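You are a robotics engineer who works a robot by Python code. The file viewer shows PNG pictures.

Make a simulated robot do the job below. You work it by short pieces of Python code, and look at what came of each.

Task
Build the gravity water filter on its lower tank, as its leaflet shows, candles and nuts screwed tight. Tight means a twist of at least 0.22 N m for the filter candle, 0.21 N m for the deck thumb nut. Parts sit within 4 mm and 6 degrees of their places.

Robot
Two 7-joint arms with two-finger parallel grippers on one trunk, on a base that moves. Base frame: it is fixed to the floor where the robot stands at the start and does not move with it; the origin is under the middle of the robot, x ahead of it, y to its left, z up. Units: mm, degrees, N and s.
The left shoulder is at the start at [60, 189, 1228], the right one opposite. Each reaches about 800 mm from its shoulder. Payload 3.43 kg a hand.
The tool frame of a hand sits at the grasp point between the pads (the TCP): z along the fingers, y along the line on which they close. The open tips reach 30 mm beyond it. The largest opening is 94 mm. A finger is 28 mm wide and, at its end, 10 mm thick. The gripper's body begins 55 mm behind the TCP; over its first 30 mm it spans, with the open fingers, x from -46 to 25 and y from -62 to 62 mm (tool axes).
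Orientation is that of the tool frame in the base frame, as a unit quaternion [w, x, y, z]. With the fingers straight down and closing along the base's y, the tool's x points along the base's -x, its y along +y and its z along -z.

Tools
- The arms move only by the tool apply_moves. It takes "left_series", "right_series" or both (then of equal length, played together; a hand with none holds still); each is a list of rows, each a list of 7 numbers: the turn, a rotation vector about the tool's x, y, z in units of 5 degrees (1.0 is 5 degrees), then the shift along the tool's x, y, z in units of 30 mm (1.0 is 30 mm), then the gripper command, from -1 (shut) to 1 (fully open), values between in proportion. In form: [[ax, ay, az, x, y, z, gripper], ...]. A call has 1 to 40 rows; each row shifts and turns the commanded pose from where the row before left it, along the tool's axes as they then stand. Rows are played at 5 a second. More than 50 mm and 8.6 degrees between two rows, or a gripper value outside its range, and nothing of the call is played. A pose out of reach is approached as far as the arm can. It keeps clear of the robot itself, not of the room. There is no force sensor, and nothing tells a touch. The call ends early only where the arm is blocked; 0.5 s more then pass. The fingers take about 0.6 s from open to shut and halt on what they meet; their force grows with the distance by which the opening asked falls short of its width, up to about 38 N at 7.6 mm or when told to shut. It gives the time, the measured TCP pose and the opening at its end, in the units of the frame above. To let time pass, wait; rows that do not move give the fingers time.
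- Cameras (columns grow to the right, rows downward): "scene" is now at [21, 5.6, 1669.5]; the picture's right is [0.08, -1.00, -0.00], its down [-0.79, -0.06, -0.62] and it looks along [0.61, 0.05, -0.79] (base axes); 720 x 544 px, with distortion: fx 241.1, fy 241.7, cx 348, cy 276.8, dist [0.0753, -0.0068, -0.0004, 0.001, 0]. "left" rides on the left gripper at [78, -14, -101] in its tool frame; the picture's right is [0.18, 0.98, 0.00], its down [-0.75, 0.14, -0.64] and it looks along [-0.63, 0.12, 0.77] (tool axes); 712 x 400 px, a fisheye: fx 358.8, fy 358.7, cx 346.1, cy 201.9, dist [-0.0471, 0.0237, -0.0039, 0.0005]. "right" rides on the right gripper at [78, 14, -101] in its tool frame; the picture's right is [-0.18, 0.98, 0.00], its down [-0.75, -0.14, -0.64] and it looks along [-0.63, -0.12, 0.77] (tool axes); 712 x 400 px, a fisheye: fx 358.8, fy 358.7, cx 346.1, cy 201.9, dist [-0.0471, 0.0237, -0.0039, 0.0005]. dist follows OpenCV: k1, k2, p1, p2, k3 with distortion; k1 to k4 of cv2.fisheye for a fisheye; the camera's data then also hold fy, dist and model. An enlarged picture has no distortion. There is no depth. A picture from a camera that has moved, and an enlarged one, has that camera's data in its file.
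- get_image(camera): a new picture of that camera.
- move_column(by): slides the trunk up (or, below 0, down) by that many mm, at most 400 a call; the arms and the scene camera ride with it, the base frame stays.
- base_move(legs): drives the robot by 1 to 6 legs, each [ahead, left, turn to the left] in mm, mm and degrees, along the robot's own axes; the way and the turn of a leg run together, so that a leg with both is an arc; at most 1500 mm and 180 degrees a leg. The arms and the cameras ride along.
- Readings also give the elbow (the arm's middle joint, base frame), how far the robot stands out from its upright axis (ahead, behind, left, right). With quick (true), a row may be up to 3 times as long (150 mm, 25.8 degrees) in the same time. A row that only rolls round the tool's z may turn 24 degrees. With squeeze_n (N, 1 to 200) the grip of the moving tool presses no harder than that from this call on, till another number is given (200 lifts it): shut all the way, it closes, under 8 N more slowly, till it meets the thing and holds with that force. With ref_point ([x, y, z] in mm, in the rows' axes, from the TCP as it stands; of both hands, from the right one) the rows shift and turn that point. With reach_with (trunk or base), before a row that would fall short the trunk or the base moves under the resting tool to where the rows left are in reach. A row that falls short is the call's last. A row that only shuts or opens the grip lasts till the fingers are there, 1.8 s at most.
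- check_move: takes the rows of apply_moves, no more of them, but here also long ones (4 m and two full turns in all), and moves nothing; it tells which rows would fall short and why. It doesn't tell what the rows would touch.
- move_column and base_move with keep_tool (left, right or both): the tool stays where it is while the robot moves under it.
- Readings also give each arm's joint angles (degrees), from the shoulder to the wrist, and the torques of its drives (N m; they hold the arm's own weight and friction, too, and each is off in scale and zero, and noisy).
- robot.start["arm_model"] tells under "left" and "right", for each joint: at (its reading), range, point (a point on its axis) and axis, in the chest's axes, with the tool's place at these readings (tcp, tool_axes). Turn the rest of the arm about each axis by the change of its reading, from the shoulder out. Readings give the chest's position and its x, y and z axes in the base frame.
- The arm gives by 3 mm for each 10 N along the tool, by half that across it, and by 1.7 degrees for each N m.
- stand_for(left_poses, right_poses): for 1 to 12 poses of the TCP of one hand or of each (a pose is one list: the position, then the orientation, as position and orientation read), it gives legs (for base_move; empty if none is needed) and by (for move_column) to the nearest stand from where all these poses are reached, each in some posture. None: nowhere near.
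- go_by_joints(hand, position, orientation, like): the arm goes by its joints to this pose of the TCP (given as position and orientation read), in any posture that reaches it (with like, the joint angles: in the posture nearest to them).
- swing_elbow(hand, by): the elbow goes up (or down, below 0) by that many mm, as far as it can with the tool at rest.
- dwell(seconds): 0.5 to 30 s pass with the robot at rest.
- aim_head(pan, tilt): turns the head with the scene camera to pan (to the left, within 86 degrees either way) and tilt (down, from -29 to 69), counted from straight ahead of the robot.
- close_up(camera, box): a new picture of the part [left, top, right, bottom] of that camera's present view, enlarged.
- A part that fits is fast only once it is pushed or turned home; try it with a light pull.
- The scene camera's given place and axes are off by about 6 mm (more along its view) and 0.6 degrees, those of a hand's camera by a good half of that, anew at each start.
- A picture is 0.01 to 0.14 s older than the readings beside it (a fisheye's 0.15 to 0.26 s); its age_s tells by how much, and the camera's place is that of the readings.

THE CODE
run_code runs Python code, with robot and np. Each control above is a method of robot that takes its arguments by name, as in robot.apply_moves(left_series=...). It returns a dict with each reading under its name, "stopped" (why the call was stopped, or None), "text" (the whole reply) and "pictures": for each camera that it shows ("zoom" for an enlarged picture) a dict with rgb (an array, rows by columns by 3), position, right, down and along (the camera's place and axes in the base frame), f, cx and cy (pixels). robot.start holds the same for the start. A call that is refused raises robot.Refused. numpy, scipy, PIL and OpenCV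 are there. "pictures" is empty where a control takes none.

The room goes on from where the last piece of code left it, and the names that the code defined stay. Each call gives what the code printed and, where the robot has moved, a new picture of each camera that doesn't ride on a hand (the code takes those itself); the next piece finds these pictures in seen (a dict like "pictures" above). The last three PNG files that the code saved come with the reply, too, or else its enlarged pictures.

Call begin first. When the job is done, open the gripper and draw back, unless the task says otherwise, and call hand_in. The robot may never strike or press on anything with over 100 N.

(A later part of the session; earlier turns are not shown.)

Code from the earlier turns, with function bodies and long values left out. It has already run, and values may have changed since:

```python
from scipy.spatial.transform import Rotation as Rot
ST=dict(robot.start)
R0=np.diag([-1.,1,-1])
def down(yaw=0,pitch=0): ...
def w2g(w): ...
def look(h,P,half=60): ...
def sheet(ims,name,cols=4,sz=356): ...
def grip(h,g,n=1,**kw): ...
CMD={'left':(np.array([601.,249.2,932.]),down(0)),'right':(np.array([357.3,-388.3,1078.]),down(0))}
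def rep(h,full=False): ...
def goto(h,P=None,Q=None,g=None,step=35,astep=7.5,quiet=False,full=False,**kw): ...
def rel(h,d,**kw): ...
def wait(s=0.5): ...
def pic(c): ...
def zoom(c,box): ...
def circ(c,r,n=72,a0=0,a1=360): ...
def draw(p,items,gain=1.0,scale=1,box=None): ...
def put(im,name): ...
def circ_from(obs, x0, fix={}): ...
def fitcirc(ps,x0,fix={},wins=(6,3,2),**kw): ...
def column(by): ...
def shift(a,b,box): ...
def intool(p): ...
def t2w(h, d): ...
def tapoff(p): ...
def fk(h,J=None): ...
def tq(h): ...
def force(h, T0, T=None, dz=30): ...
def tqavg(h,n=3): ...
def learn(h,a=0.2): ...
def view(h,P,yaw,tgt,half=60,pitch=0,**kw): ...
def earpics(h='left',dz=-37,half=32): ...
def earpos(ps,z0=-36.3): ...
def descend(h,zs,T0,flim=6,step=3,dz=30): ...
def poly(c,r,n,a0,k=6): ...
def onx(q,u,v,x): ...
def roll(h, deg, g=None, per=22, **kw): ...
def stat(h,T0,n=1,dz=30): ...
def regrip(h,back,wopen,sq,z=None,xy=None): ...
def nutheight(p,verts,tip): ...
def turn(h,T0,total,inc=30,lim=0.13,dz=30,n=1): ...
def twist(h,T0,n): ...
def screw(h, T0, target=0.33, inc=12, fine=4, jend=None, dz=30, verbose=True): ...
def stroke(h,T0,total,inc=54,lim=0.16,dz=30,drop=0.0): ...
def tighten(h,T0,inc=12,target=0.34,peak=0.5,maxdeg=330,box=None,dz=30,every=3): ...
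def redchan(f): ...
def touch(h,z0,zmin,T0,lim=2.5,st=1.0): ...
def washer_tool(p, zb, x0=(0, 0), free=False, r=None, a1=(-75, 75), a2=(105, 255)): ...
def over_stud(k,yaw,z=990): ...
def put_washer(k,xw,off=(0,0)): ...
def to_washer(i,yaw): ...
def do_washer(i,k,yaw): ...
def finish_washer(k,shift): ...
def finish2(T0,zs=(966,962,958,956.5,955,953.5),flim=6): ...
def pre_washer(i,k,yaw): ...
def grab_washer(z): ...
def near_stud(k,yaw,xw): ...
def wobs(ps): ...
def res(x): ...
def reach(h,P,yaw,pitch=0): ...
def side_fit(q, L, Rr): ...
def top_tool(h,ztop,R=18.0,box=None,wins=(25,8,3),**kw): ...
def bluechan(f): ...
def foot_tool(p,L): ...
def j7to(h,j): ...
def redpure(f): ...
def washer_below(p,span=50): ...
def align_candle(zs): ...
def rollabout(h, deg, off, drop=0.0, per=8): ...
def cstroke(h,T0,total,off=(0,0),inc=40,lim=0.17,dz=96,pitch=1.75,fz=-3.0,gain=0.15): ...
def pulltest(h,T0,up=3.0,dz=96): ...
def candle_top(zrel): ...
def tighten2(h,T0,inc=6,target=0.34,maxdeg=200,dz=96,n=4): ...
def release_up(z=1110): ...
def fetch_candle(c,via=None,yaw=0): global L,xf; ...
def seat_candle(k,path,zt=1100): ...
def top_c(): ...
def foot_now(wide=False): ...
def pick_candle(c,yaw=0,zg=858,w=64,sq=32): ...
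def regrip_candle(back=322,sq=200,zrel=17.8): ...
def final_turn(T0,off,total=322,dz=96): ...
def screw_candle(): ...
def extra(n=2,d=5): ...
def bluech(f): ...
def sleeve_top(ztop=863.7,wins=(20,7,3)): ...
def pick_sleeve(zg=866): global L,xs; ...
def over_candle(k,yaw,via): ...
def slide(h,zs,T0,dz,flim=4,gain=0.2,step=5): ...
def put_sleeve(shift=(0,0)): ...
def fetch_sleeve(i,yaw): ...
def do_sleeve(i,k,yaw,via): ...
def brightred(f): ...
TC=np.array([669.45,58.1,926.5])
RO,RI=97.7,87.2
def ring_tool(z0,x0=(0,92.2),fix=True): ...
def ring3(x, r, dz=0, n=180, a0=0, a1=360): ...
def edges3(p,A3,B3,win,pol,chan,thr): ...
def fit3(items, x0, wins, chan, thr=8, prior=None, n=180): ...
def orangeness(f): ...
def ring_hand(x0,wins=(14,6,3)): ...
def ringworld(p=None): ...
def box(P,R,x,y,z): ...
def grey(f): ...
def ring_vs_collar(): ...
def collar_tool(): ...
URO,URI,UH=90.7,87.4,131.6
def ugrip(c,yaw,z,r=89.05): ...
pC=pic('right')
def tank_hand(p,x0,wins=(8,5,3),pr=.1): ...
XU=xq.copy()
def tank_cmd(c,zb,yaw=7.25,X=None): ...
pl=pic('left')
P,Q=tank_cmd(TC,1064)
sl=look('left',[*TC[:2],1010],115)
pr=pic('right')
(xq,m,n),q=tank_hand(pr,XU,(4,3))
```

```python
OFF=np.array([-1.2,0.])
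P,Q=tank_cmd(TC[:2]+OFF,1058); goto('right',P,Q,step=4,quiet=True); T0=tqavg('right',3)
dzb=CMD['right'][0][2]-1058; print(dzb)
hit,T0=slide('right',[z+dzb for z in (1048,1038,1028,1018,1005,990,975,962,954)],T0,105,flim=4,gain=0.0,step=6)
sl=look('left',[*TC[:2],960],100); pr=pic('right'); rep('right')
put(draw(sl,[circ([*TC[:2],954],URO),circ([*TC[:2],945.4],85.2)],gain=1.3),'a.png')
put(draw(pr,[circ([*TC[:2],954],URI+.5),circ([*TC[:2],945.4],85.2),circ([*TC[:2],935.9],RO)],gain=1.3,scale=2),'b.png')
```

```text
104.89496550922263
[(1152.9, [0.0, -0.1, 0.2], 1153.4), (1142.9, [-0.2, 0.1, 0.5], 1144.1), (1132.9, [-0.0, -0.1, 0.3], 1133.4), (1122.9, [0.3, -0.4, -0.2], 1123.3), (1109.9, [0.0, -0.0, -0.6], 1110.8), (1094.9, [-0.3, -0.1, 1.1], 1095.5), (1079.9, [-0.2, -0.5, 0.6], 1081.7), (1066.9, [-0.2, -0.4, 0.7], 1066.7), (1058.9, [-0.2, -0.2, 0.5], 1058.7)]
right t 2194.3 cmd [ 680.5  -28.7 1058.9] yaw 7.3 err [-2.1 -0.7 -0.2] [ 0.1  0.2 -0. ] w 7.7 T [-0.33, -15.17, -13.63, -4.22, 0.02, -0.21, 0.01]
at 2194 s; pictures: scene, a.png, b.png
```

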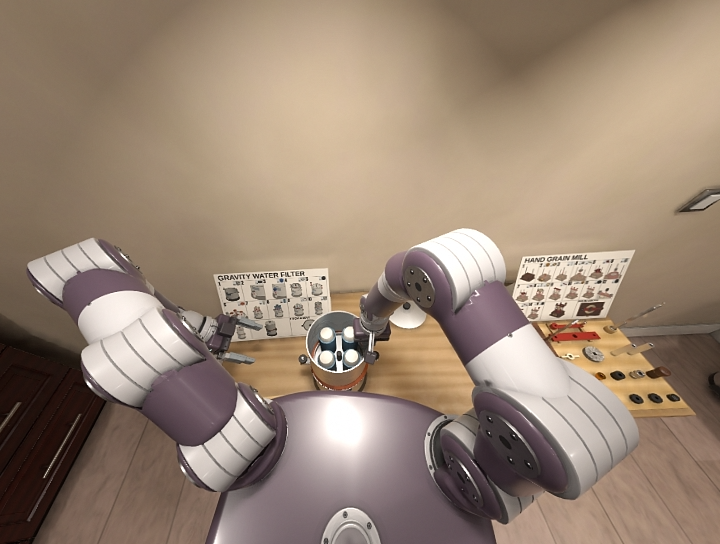

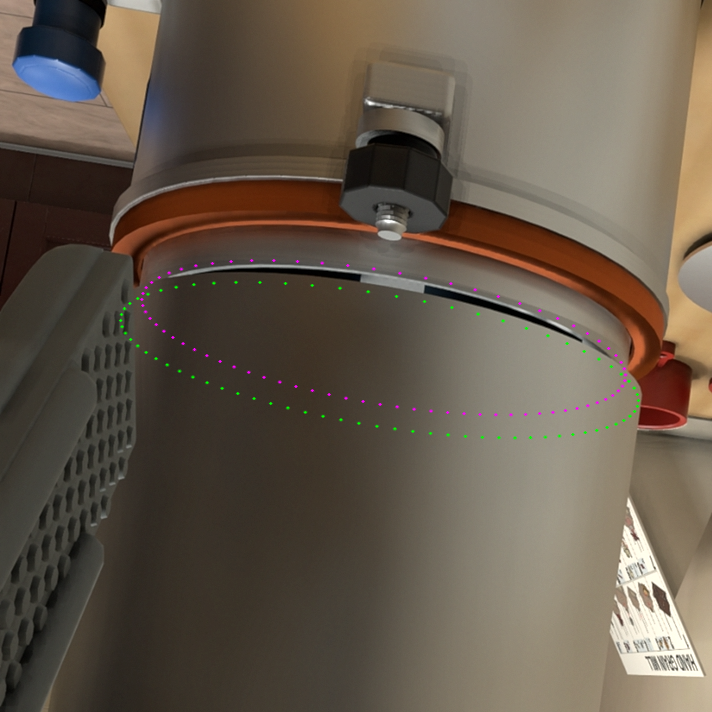

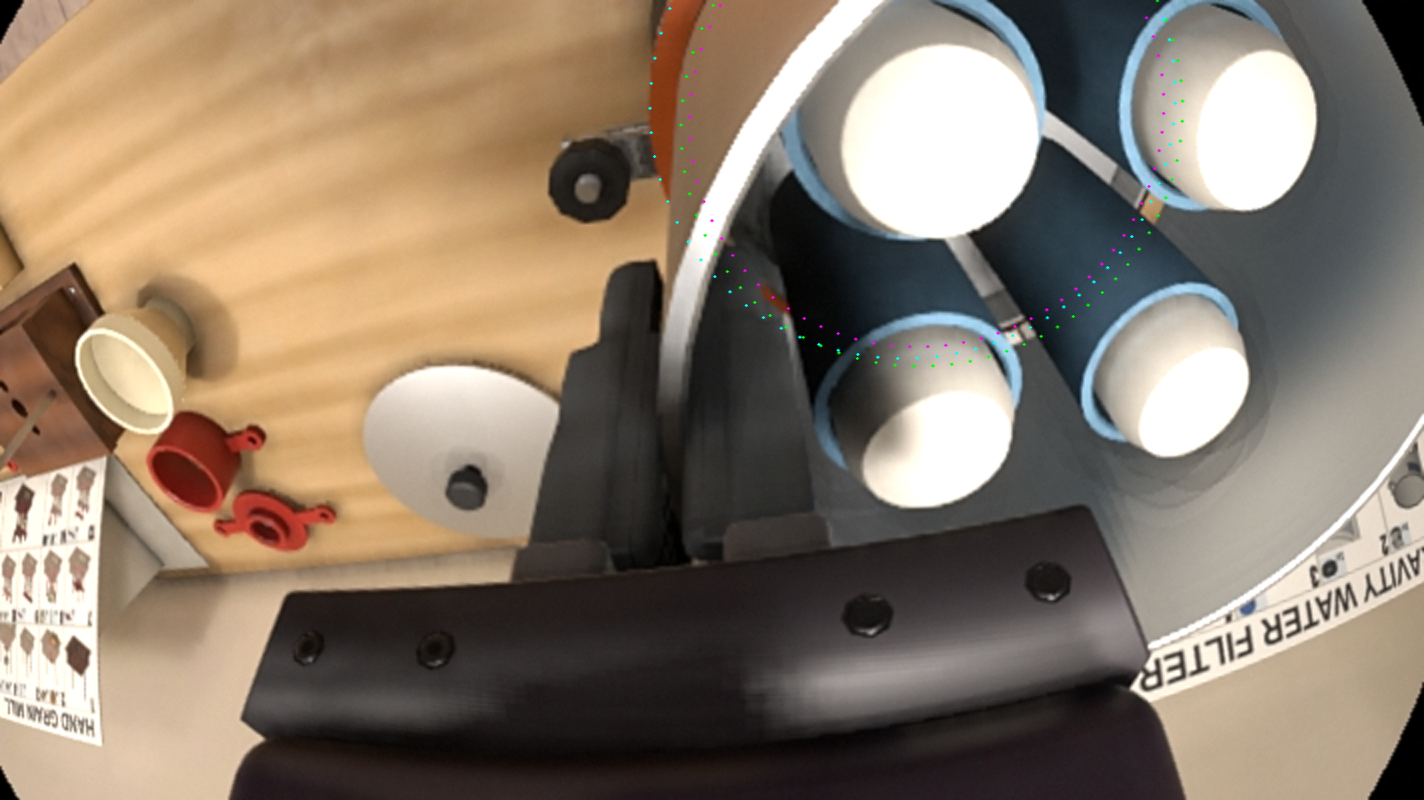

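```python
za=zoom('right',[540,65,610,135]); zb_=zoom('right',[470,125,540,195]); zc=zoom('right',[300,0,400,100])
ims=[draw(z,[circ([*TC[:2],954],URI+.5,360),circ([*TC[:2],945.4],85.2,360),circ([*TC[:2],935.9],RO,360),circ([*TC[:2],954],URO+.3,360)],gain=1.3) for z in (za,zb_,zc)]
sheet(ims,'a.png',3,600)
```

```text
at 2194 s; pictures: a.png
```

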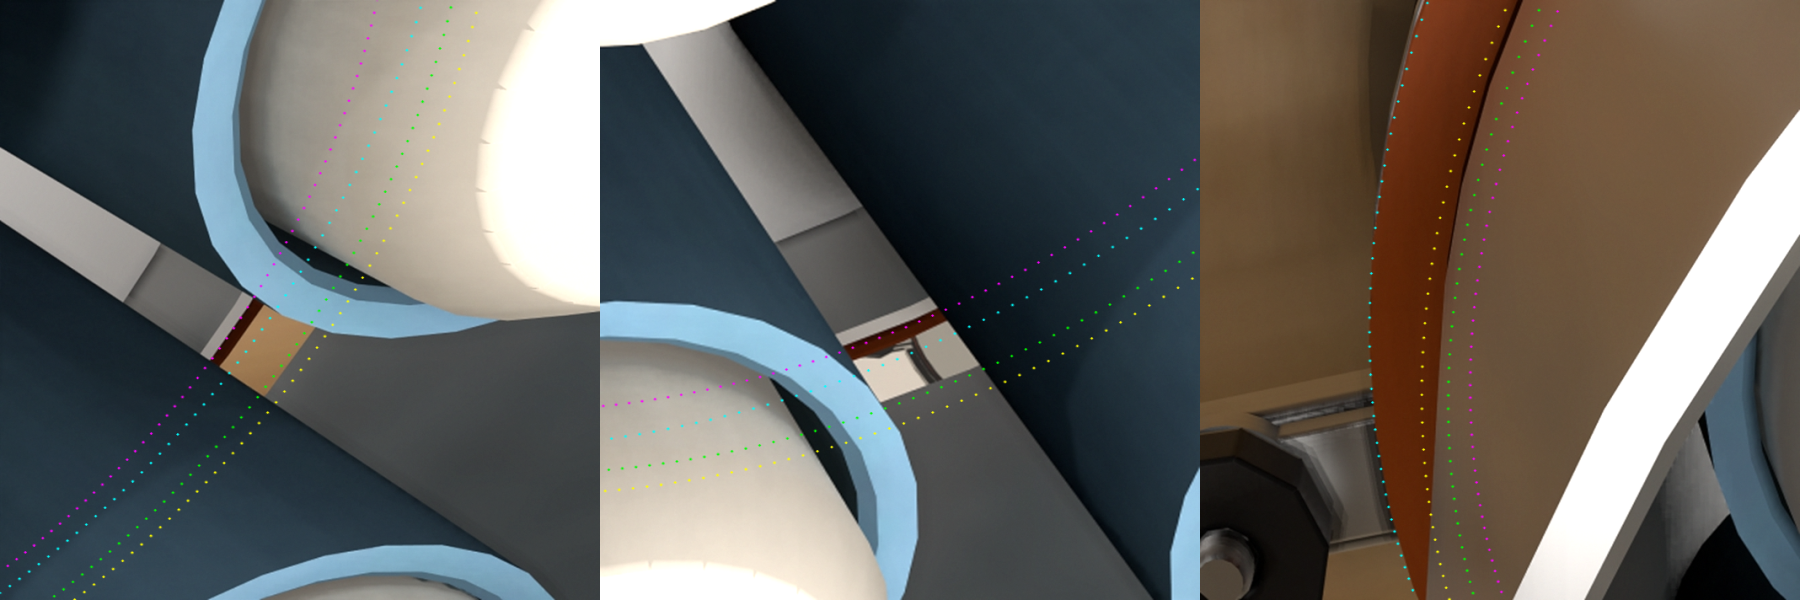

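```python
hit,T1=slide('right',[z+dzb for z in (951,948.5,946,944,942,940,938.5,937,935.5,934,932.5)],T0,105,flim=4.5,gain=0.15,step=3)
print(hit); rep('right')
sl=look('left',[*TC[:2],950],100); za=zoom('right',[540,65,610,135]); zb_=zoom('right',[470,125,540,195]); zc=zoom('right',[290,0,410,120])
put(draw(sl,[],gain=1.3),'a.png'); sheet([draw(z,[],gain=1.4) for z in (za,zb_,zc)],'b.png',3,600)
```

```text
[(1055.9, [0.1, -0.2, -0.5], 1055.8), (1053.4, [0.2, -0.3, 0.3], 1053.3), (1050.9, [0.2, 0.5, -0.9], 1051.3), (1048.9, [-0.2, 0.2, 0.5], 1049.3), (1046.9, [-0.1, 0.0, 0.6], 1047.0), (1044.9, [0.1, -0.4, -0.2], 1045.9), (1043.4, [0.6, -0.3, -5.8], 1045.1)]
True
right t 2201.3 cmd [ 680.5  -28.7 1043.4] yaw 7.3 err [-1.8 -1.6  1.7] [-0.   0.4 -0.1] w 7.7 T [-0.5, -13.69, -12.04, -3.59, -0.06, -0.4, 0.1]
at 2201 s; pictures: scene, a.png, b.png
```

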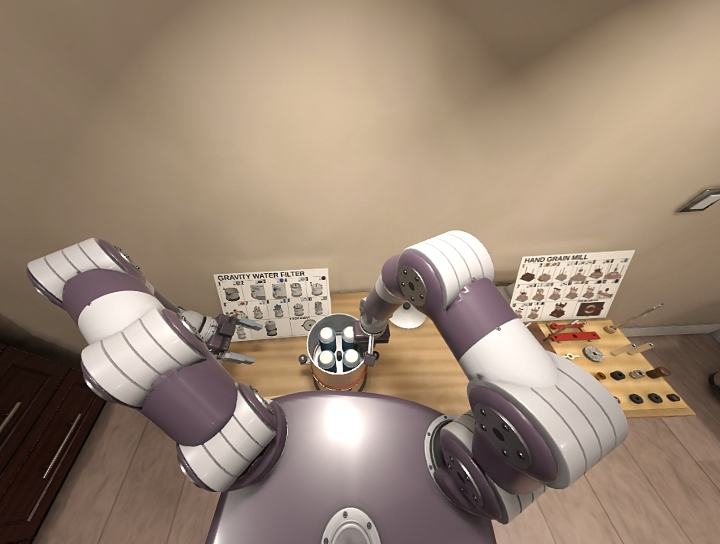

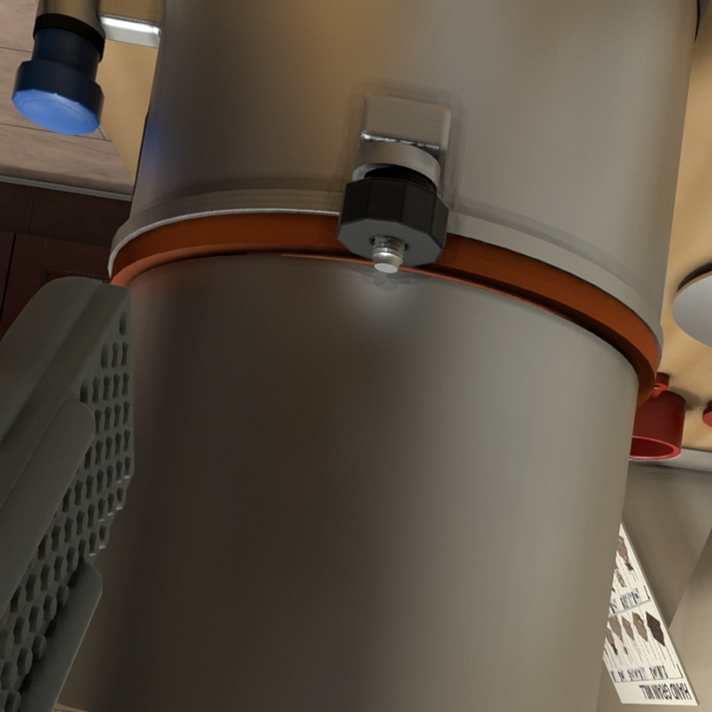

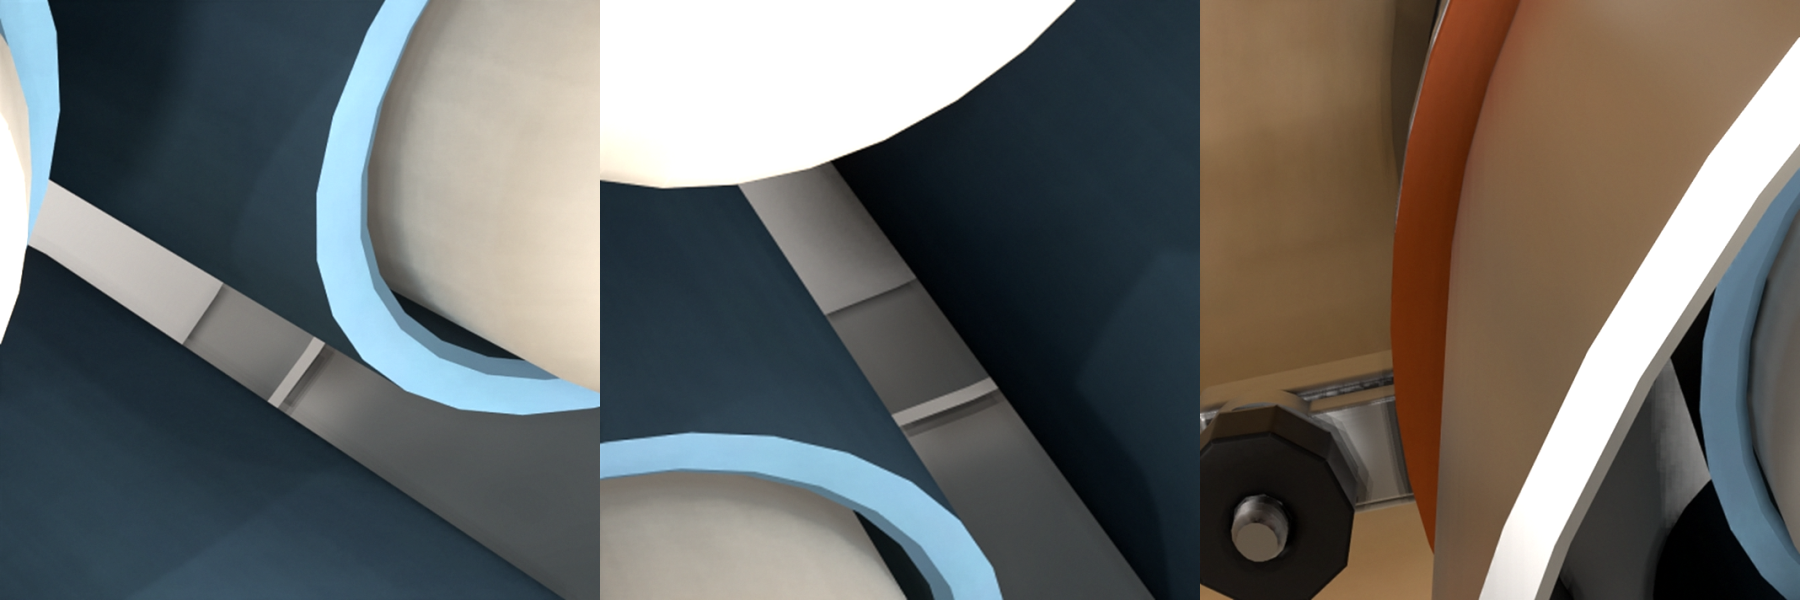

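```python
descend('right',[1042.4,1041.4],T1,flim=12,dz=105)
rel('right',[0,0,2],quiet=True)
grip('right',w2g(14)); grip('right',w2g(22)); wait(); print(ST['right_gripper_width'])
rel('right',[0,0,20],step=7,quiet=True); rel('right',[0,0,75],step=15)
sl=look('left',[*TC[:2],990],120); pr=pic('right')
put(draw(sl,[],gain=1.3),'a.png'); put(draw(pr,[circ([*TC[:2],936+UH],URO),circ([*TC[:2],936+UH],URI)],gain=1.2,scale=2),'b.png')
```

```text
z 1042.4 F [-0.1  0.8 -6.4] T7 -0.05 err [-1.8 -1.6  2.7] [-0.   0.4 -0.1] w 7.7
z 1041.4 F [  1.    0.2 -14.3] T7 -0.01 err [-1.5 -1.6  3.5] [-0.   0.5 -0.1] w 7.7
21.5
right t 2208.0 cmd [ 680.5  -28.7 1138.4] yaw 7.3 err [-0.9  0.1  1.3] [-0.1  0.  -0.3] w 21.5 T [-0.43, -10.35, -11.95, -5.19, -0.12, 0.11, 0.05]
at 2208 s; pictures: scene, a.png, b.png
```

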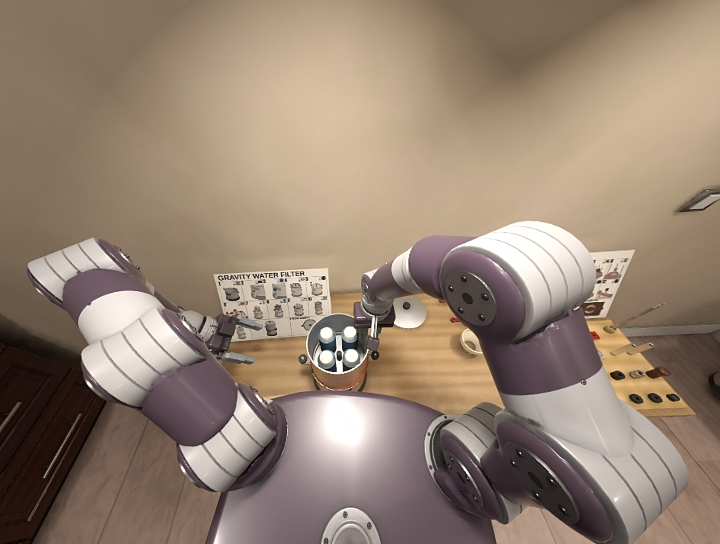

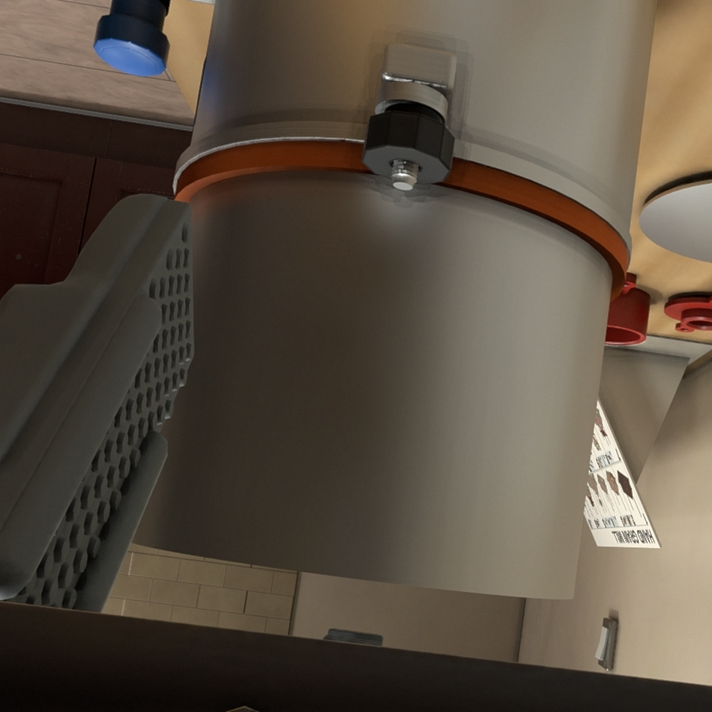

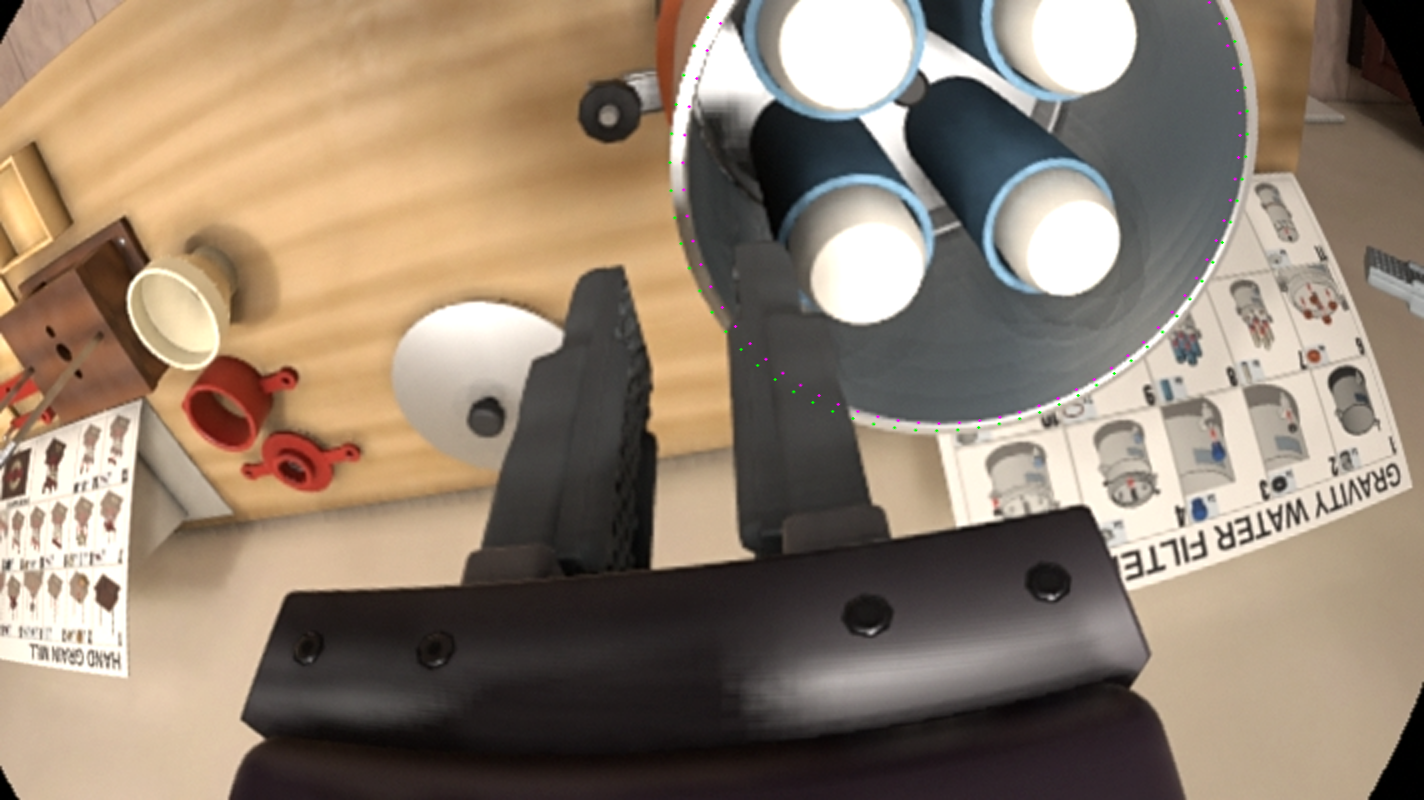

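```python
grip('right',1)
tg=[*TC[:2],1067]
V1=view('right',[600,20,1220],15,tg,150)
V2=view('right',[640,-60,1200],60,tg,150)
V3=view('right',[700,-70,1190],95,tg,150)
V4=view('right',[690,-200,1080],85,[*TC[:2],960],110,pitch=-15)
xo,m,n=fitcirc([V1,V2,V3],[*TC[:2],1069,91.2],wins=(8,5,3),pol=-1,chan=bluechan); print('outer',xo.round(2),m,n)
xi,m,n=fitcirc([V1,V2,V3],[*xo[:3],xo[3]-3.3],wins=(4,3,2),pol=1,chan=bluechan); print('inner',xi.round(2),m,n)
sheet([draw(p,[circ(xo[:3],xo[3]),circ(xi[:3],xi[3])],gain=1.2) for p in (V1,V2,V3)]+[V4],'a.png',2,712)
```

```text
right [ 600   20 1220] 15 e [-3.  -1.8  2.8] J [-49.7, -11.7, 34.4, 114.8, -0.2, 42.4, 35.1]
right [ 640  -60 1200] 60 e [-1.7 -0.4  0.8] J [-30.5, -11.8, 36.5, 119.8, 0.1, 35.3, -29.7]
right [ 700  -70 1190] 95 e [-0.7 -0.4 -0.1] J [-22.8, -2.7, 35.5, 109.7, 0.1, 37.3, -72.3]
right [ 690 -200 1080] 85 e [-0.6  1.1  2. ] J [13.7, -0.8, 57.8, 104.2, 36.2, 25.5, -132.5]
outer [ 668.11   57.83 1069.73   90.5 ] 0.5 147
inner [ 668.75   59.32 1069.98   88.27] 0.08 19
at 2217 s; pictures: scene, a.png
```

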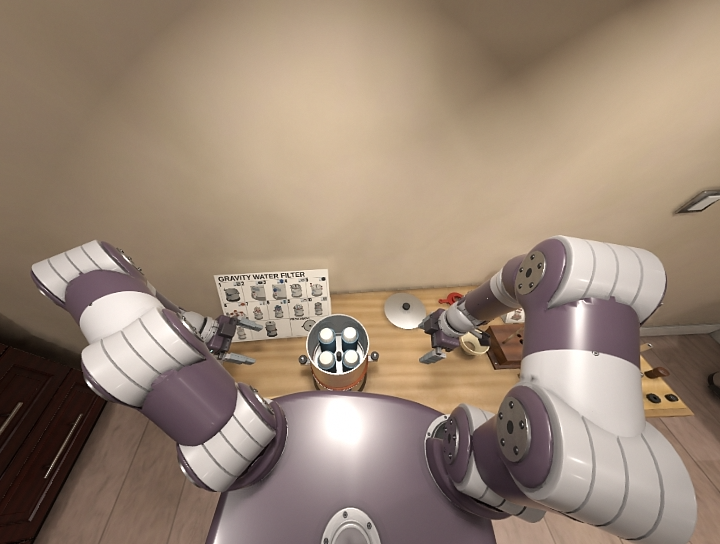

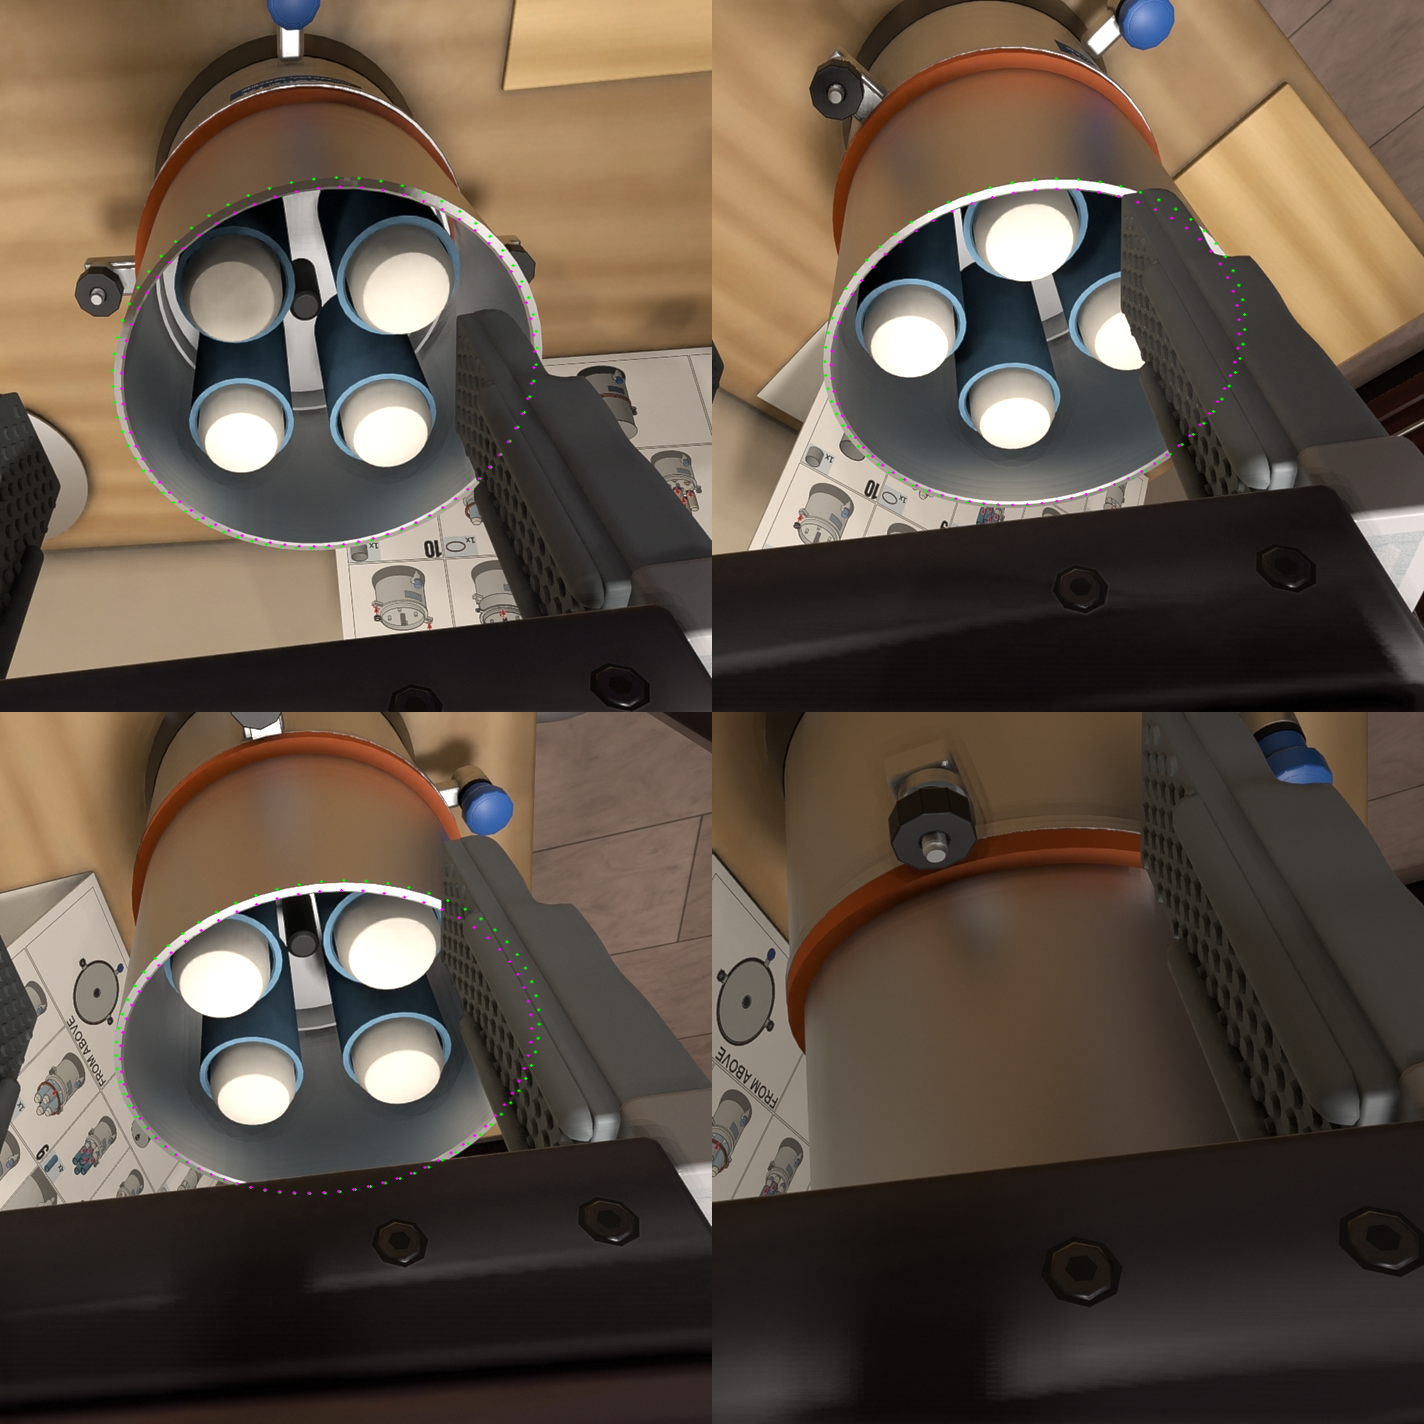

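```python
URC=np.array([668.4,58.2,1069.7])
tg=[975,-214,790]
goto('right',[780,-210,1030],down(40),quiet=True)
L1=view('right',[880,-205,930],0,tg,130); L1k=look('right',[975,-214,795],45)
L2=view('right',[900,-130,920],-45,tg,130); L2k=look('right',[975,-214,795],45)
L3=view('right',[905,-280,930],45,tg,130); L3k=look('right',[975,-214,795],45)
sheet([L1,L2,L3,L1k,L2k,L3k],'a.png',3,600)
```

```text
right [ 880 -205  930] 0 e [-0.7 -0.4  0.2] J [2.2, 61.9, 23.9, 66.9, -0.1, 27.1, -2.1]
right [ 900 -130  920] -45 e [0.5 0.9 1. ] J [-7.0, 68.0, 20.2, 59.7, -0.2, 32.0, 52.2]
right [ 905 -280  930] 45 e [-0.6 -0.2 -0.9] J [10.8, 68.4, 19.3, 57.9, -0.2, 34.2, -55.5]
at 2227 s; pictures: scene, a.png
```

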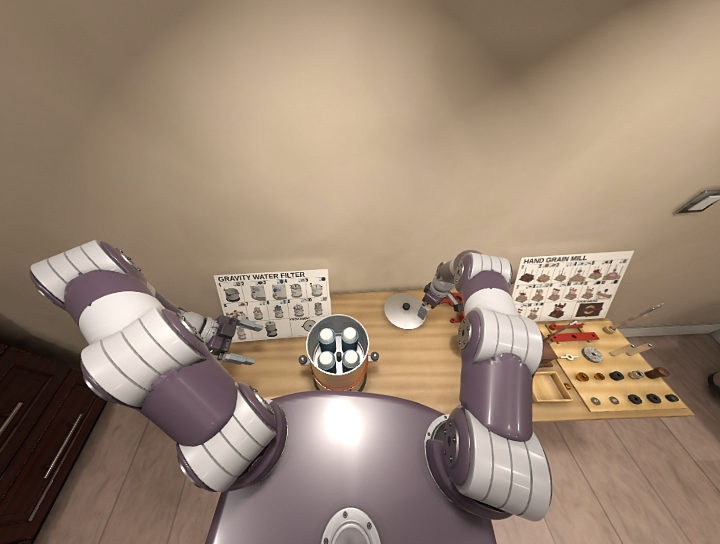

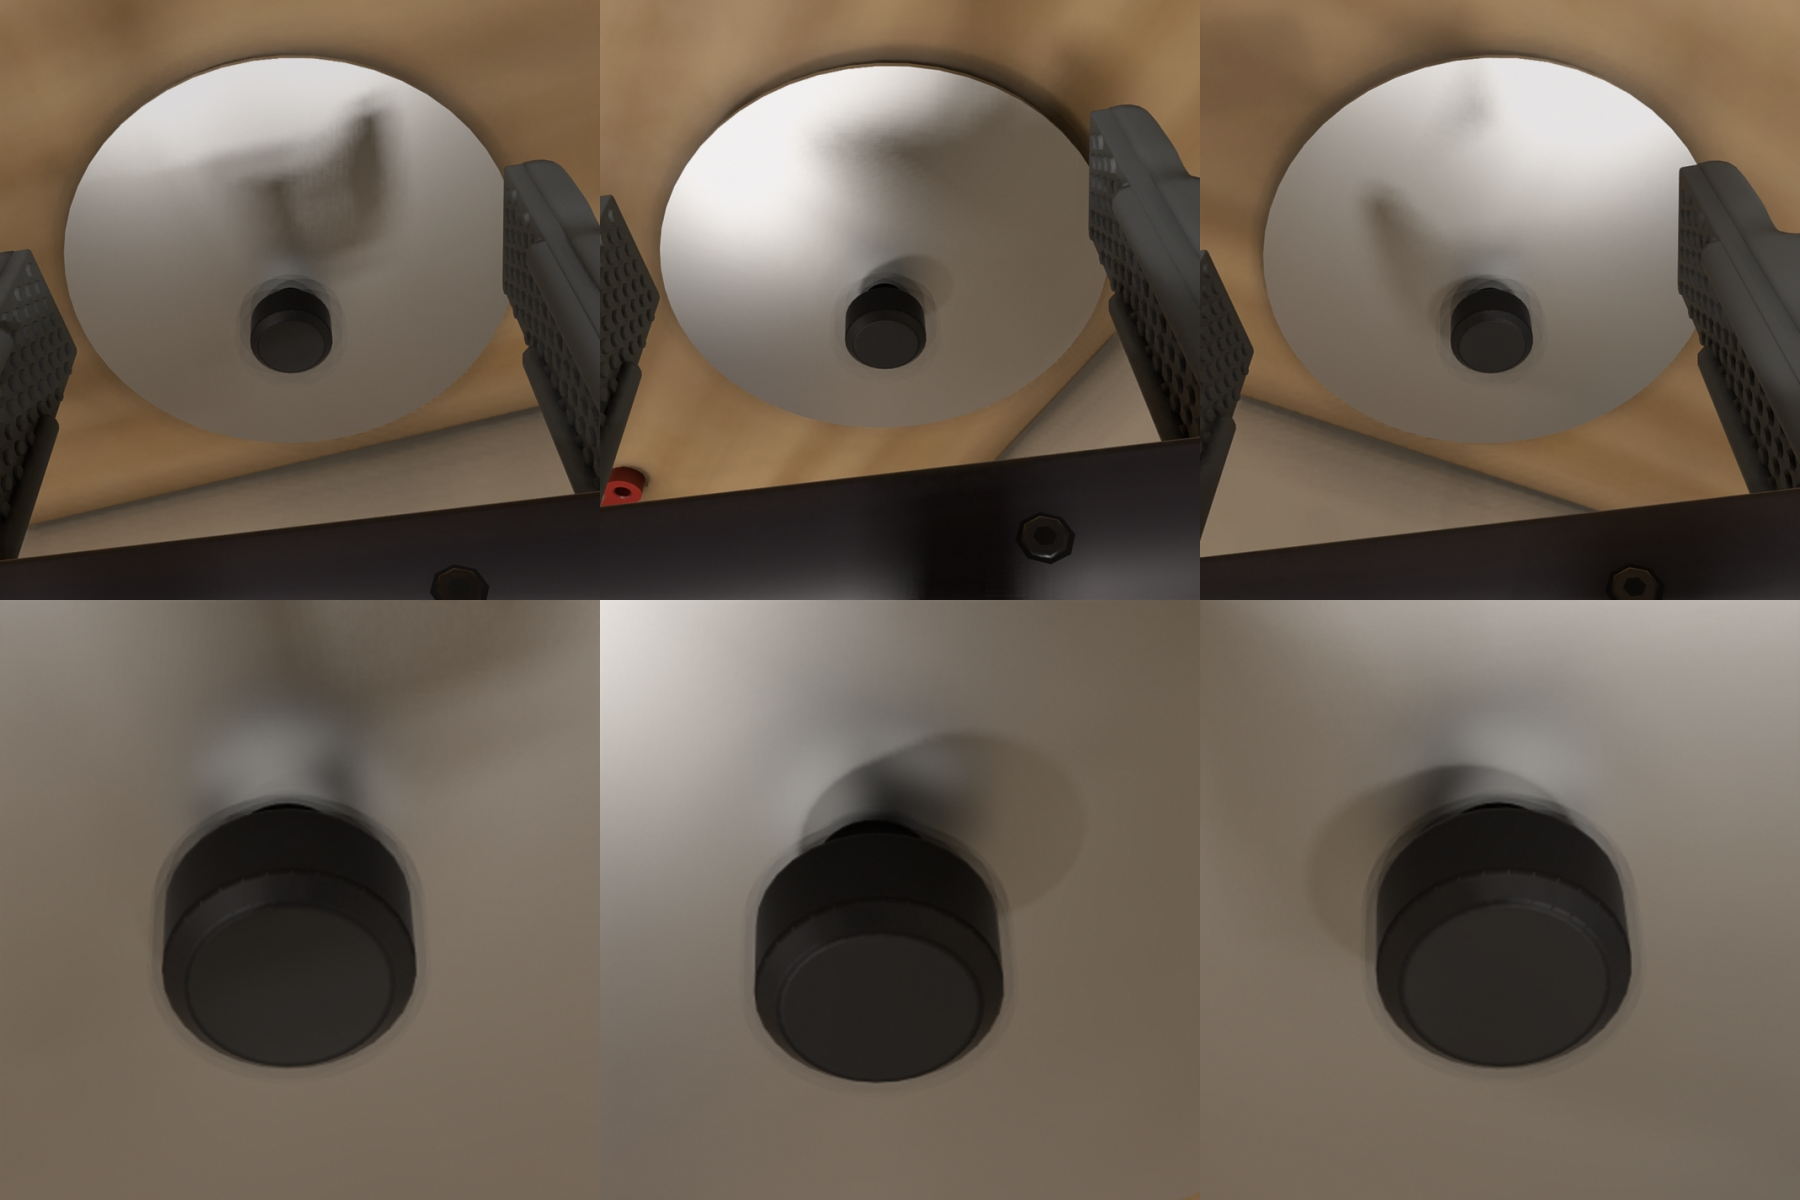

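```python
k=712/600
def S(pts,ox=0,oy=0): return np.array([((u-ox)*k,(v-oy)*k) for u,v in pts])
e1=S([(64,255),(100,145),(190,75),(290,57),(400,80),(470,130),(290,443),(150,400),(430,405)])
e2=S([(660,250),(700,150),(790,83),(885,66),(985,88),(885,427),(750,385),(1020,385)],600)
e3=S([(1263,255),(1300,145),(1390,75),(1490,57),(1600,82),(1490,443),(1350,398)],1200)
xl,f=circ_from([(L1,e1),(L2,e2),(L3,e3)],np.array([975,-214,772,92.]),{}); print(xl.round(2),np.abs(f).max())
xl,m,n=fitcirc([L1,L2,L3],xl,wins=(6,3,2),pol=-1,chan=bluechan); print('lid',xl.round(2),m,n)
t1=S([(186,985),(290,903),(392,985),(288,1064),(215,930),(365,930)],0,600)
t2=S([(778,1005),(880,933),(982,1005),(878,1080)],600,600)
t3=S([(1402,985),(1505,903),(1608,985),(1502,1064)],1200,600)
xk,f=circ_from([(L1k,t1),(L2k,t2),(L3k,t3)],np.array([975,-214,805,12.]),{}); print('knob top',xk.round(2),np.abs(f).max())
goto('right',[860,-214,900],down(0),quiet=True)
print(reach('right',[850,-214,850],0,-30))
L4=view('right',[850,-214,850],0,[975,-214,790],110,pitch=-30); L4k=look('right',[975,-214,795],45)
sheet([draw(L4,[circ(xl[:3],xl[3])],gain=1.3),draw(L4k,[circ(xk[:3],xk[3])],gain=1.6)],'a.png',2,712)
```

```text
[ 971.82 -215.59  770.35   95.14] 4.7665648276081924
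lid [ 971.78 -215.25  770.84   95.32] 0.29 237
knob top [ 971.67 -215.26  811.37   12.81] 0.8309758252433852
every row is in reach
right [ 850 -214  850] 0 e [ 0.4 -0.6 -0.5] J [4.8, 90.0, -9.6, 105.8, -4.3, -36.0, -0.6]
at 2232 s; pictures: scene, a.png
```

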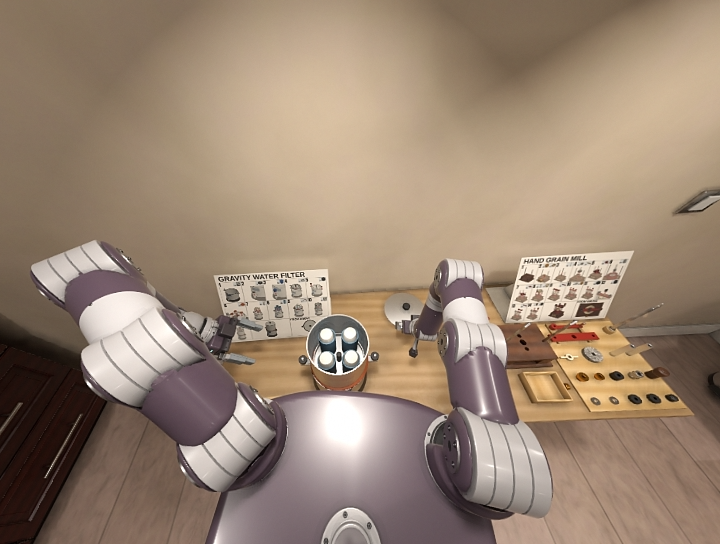

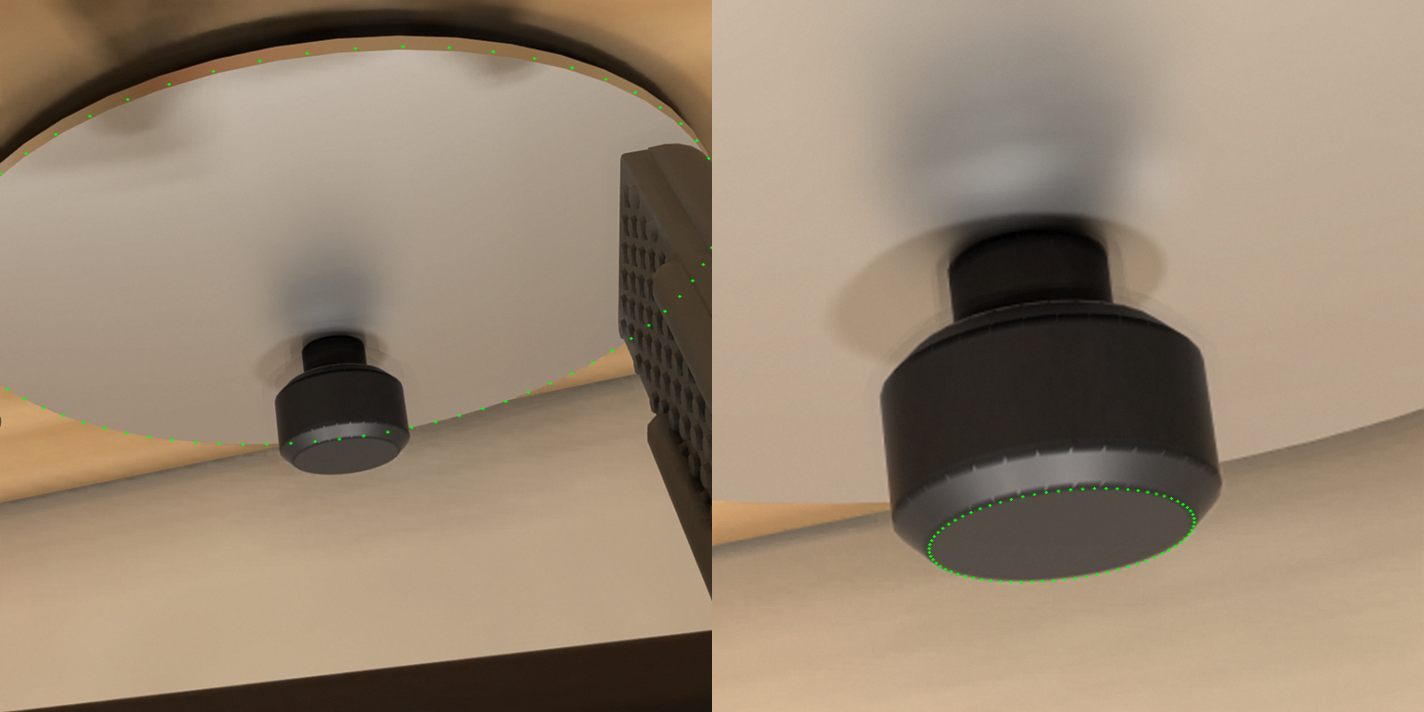

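```python
LC=np.array([971.7,-215.3])
goto('right',[880,-214,910],down(0),quiet=True)
print(ST['chest position'],ST['trunk travel left (down, up)'])
for z in (900,860,816): print(z,reach('right',[*LC,z],0))
print(robot.stand_for(right_poses=[[*LC,816,0,0,1,0],[*LC,900,0,0,1,0]])['text'])
```

```text
NOTE: ["right hand out of reach, approached as far as the arm can: row 3 (row 3: the arm can't take that pose from this posture; short by 11.0 mm and 5.0 degrees)"]
resynced
[363.2, 1.6, 1306.9] [-880.0, 110.0]
900 right hand would fall short: row 1, 2 (row 1: the arm can't take that pose from this posture; short by 49.0 mm and 6.0 degrees; another posture of the arm reaches the last pose; with reach_with the robot looks for a place from which the rows are in reach)
860 right hand would fall short: row 1, 2 (row 1: the arm can't take that pose from this posture; short by 49.0 mm and 6.0 degrees; the last pose is in reach with the trunk moved by -50.0 mm; with reach_with the robot looks for a place from which the rows are in reach)
816 right hand would fall short: row 1, 2 (row 1: the arm can't take that pose from this posture; short by 57.0 mm and 6.0 degrees; the last pose is in reach with the trunk moved by -100.0 mm; with reach_with the robot looks for a place from which the rows are in reach)
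legs: [[150.0, 0.0, 0.0], [0.0, 0.0, 15.0]]
by: 0.0
at 2233 s; pictures: scene
```

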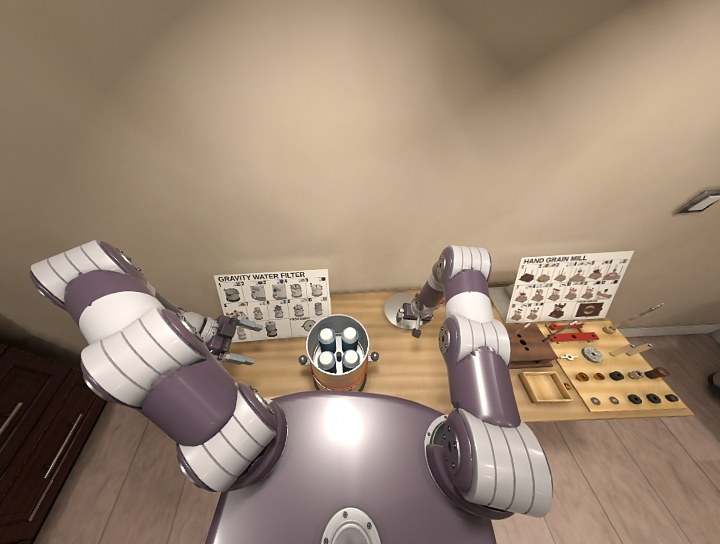

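```python
rep('right',True)
print(reach('right',[800,-230,1000],0))
goto('right',[800,-230,1000],down(0),full=True,step=25)
goto('right',[800,-230,1090],down(0),full=True,step=25)
print({k:v for k,v in ST.items() if 'elbow' in k or 'stand' in k})
print(reach('left',[640,380,1130],-85,-30))
```

```text
right t 2232.6 cmd [ 869.6 -214.9  883.3] yaw -0.0 err [0. 0. 0.] [0. 0. 0.] w 93.7 T [-0.44, -21.04, -11.32, -3.28, -0.03, -0.28, -0.04] J [3.8, 84.3, -14.0, 99.4, -19.1, -2.6, 15.4]
right hand would fall short: row 1, 2 (row 1: joint 5 at its end (1 is at the shoulder); short by 7.0 mm and 1.0 degrees; another posture of the arm reaches the last pose; with reach_with the robot looks for a place from which the rows are in reach)
NOTE: ['right hand out of reach, approached as far as the arm can: row 3 (row 3: joint 5 at its end (1 is at the shoulder); short by 7.0 mm and 1.0 degrees)']
resynced
right t 2236.6 cmd [ 837.8 -219.   935.8] yaw -0.2 err [0. 0. 0.] [0. 0. 0.] w 93.7 T [-0.31, -20.77, -10.96, -2.9, -0.04, -0.12, -0.02] J [4.7, 74.3, -12.8, 108.6, 9.4, 2.8, -14.0]
right t 2238.4 cmd [ 800. -230. 1090.] yaw 0.0 err [-1.8 -3.2 -0.3] [-0.1 -0.2  0.1] w 93.7 T [-0.46, -17.29, -10.69, -4.36, -0.15, 0.08, 0.05] J [6.8, 47.9, -15.7, 122.8, -0.1, 24.7, -6.8]
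{'left_elbow': [585.9, 397.4, 1444.1], 'right_elbow': [649.2, -216.2, 1524.8], 'stands out': [483.0, 242.0, 526.0, 295.0]}
every row is in reach
at 2238 s; pictures: scene
```

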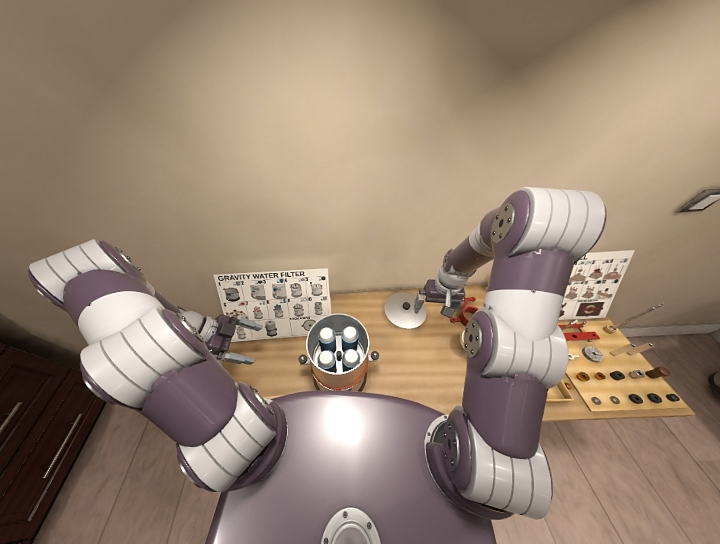

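```python
column(-110); print(ST['chest position'])
for z in (900,860,816): print(z,reach('right',[*LC,z],0))
```

```text
[] [-767.0, 223.0]
left [ 0.16 -0.67  1.65]
right [-2.05 -2.81  0.5 ]
[363.5, 0.6, 1198.0]
900 every row is in reach
860 every row is in reach
816 every row is in reach
at 2241 s; pictures: scene
```

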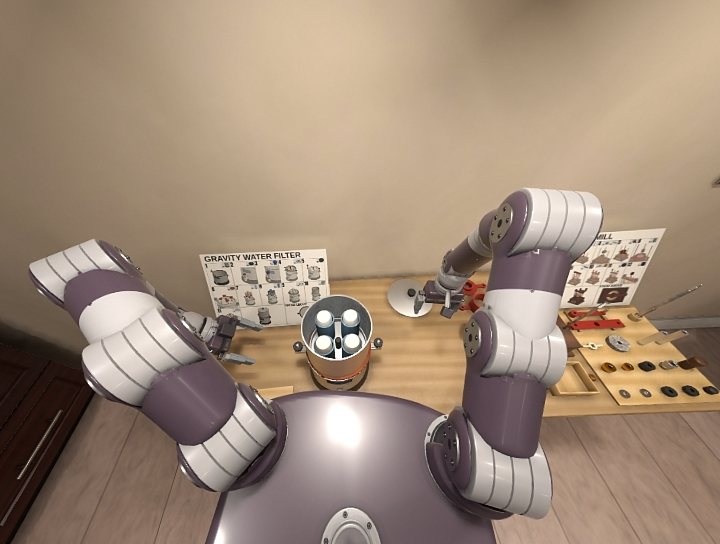

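```python
goto('right',[930,-215,900],down(0),g=w2g(52),step=25,quiet=True)
goto('right',[*LC,865],step=12,quiet=True); wait(); print(learn('right')); goto('right',[*LC,855],step=6,full=True)
zk=look('right',[*LC,803],60)
xk2,m,n=fitcirc([zk],[*LC,811.4,12.8],fix={2:811.4},wins=(10,5,3),pol=0,thr=1); print(xk2.round(2),m,n)
put(draw(zk,[circ([*LC,811.4],12.8),circ([*LC,808],15.8),circ([*LC,793.5],15.8)],gain=1.6),'a.png')
```

```text
[-1.73 -0.41  0.38]
right t 2245.3 cmd [ 971.7 -215.3  855. ] yaw 0.0 err [ 0.2 -1.7 -0.5] [0.2 0.1 0.2] w 52.3 T [-0.23, -25.51, -14.91, -5.97, -0.06, -0.04, 0.0] J [3.1, 90.7, -18.4, 58.2, 0.5, 49.4, -3.4]
[ 972.05 -215.99  811.4    12.79] 0.11 78
at 2245 s; pictures: scene, a.png
```

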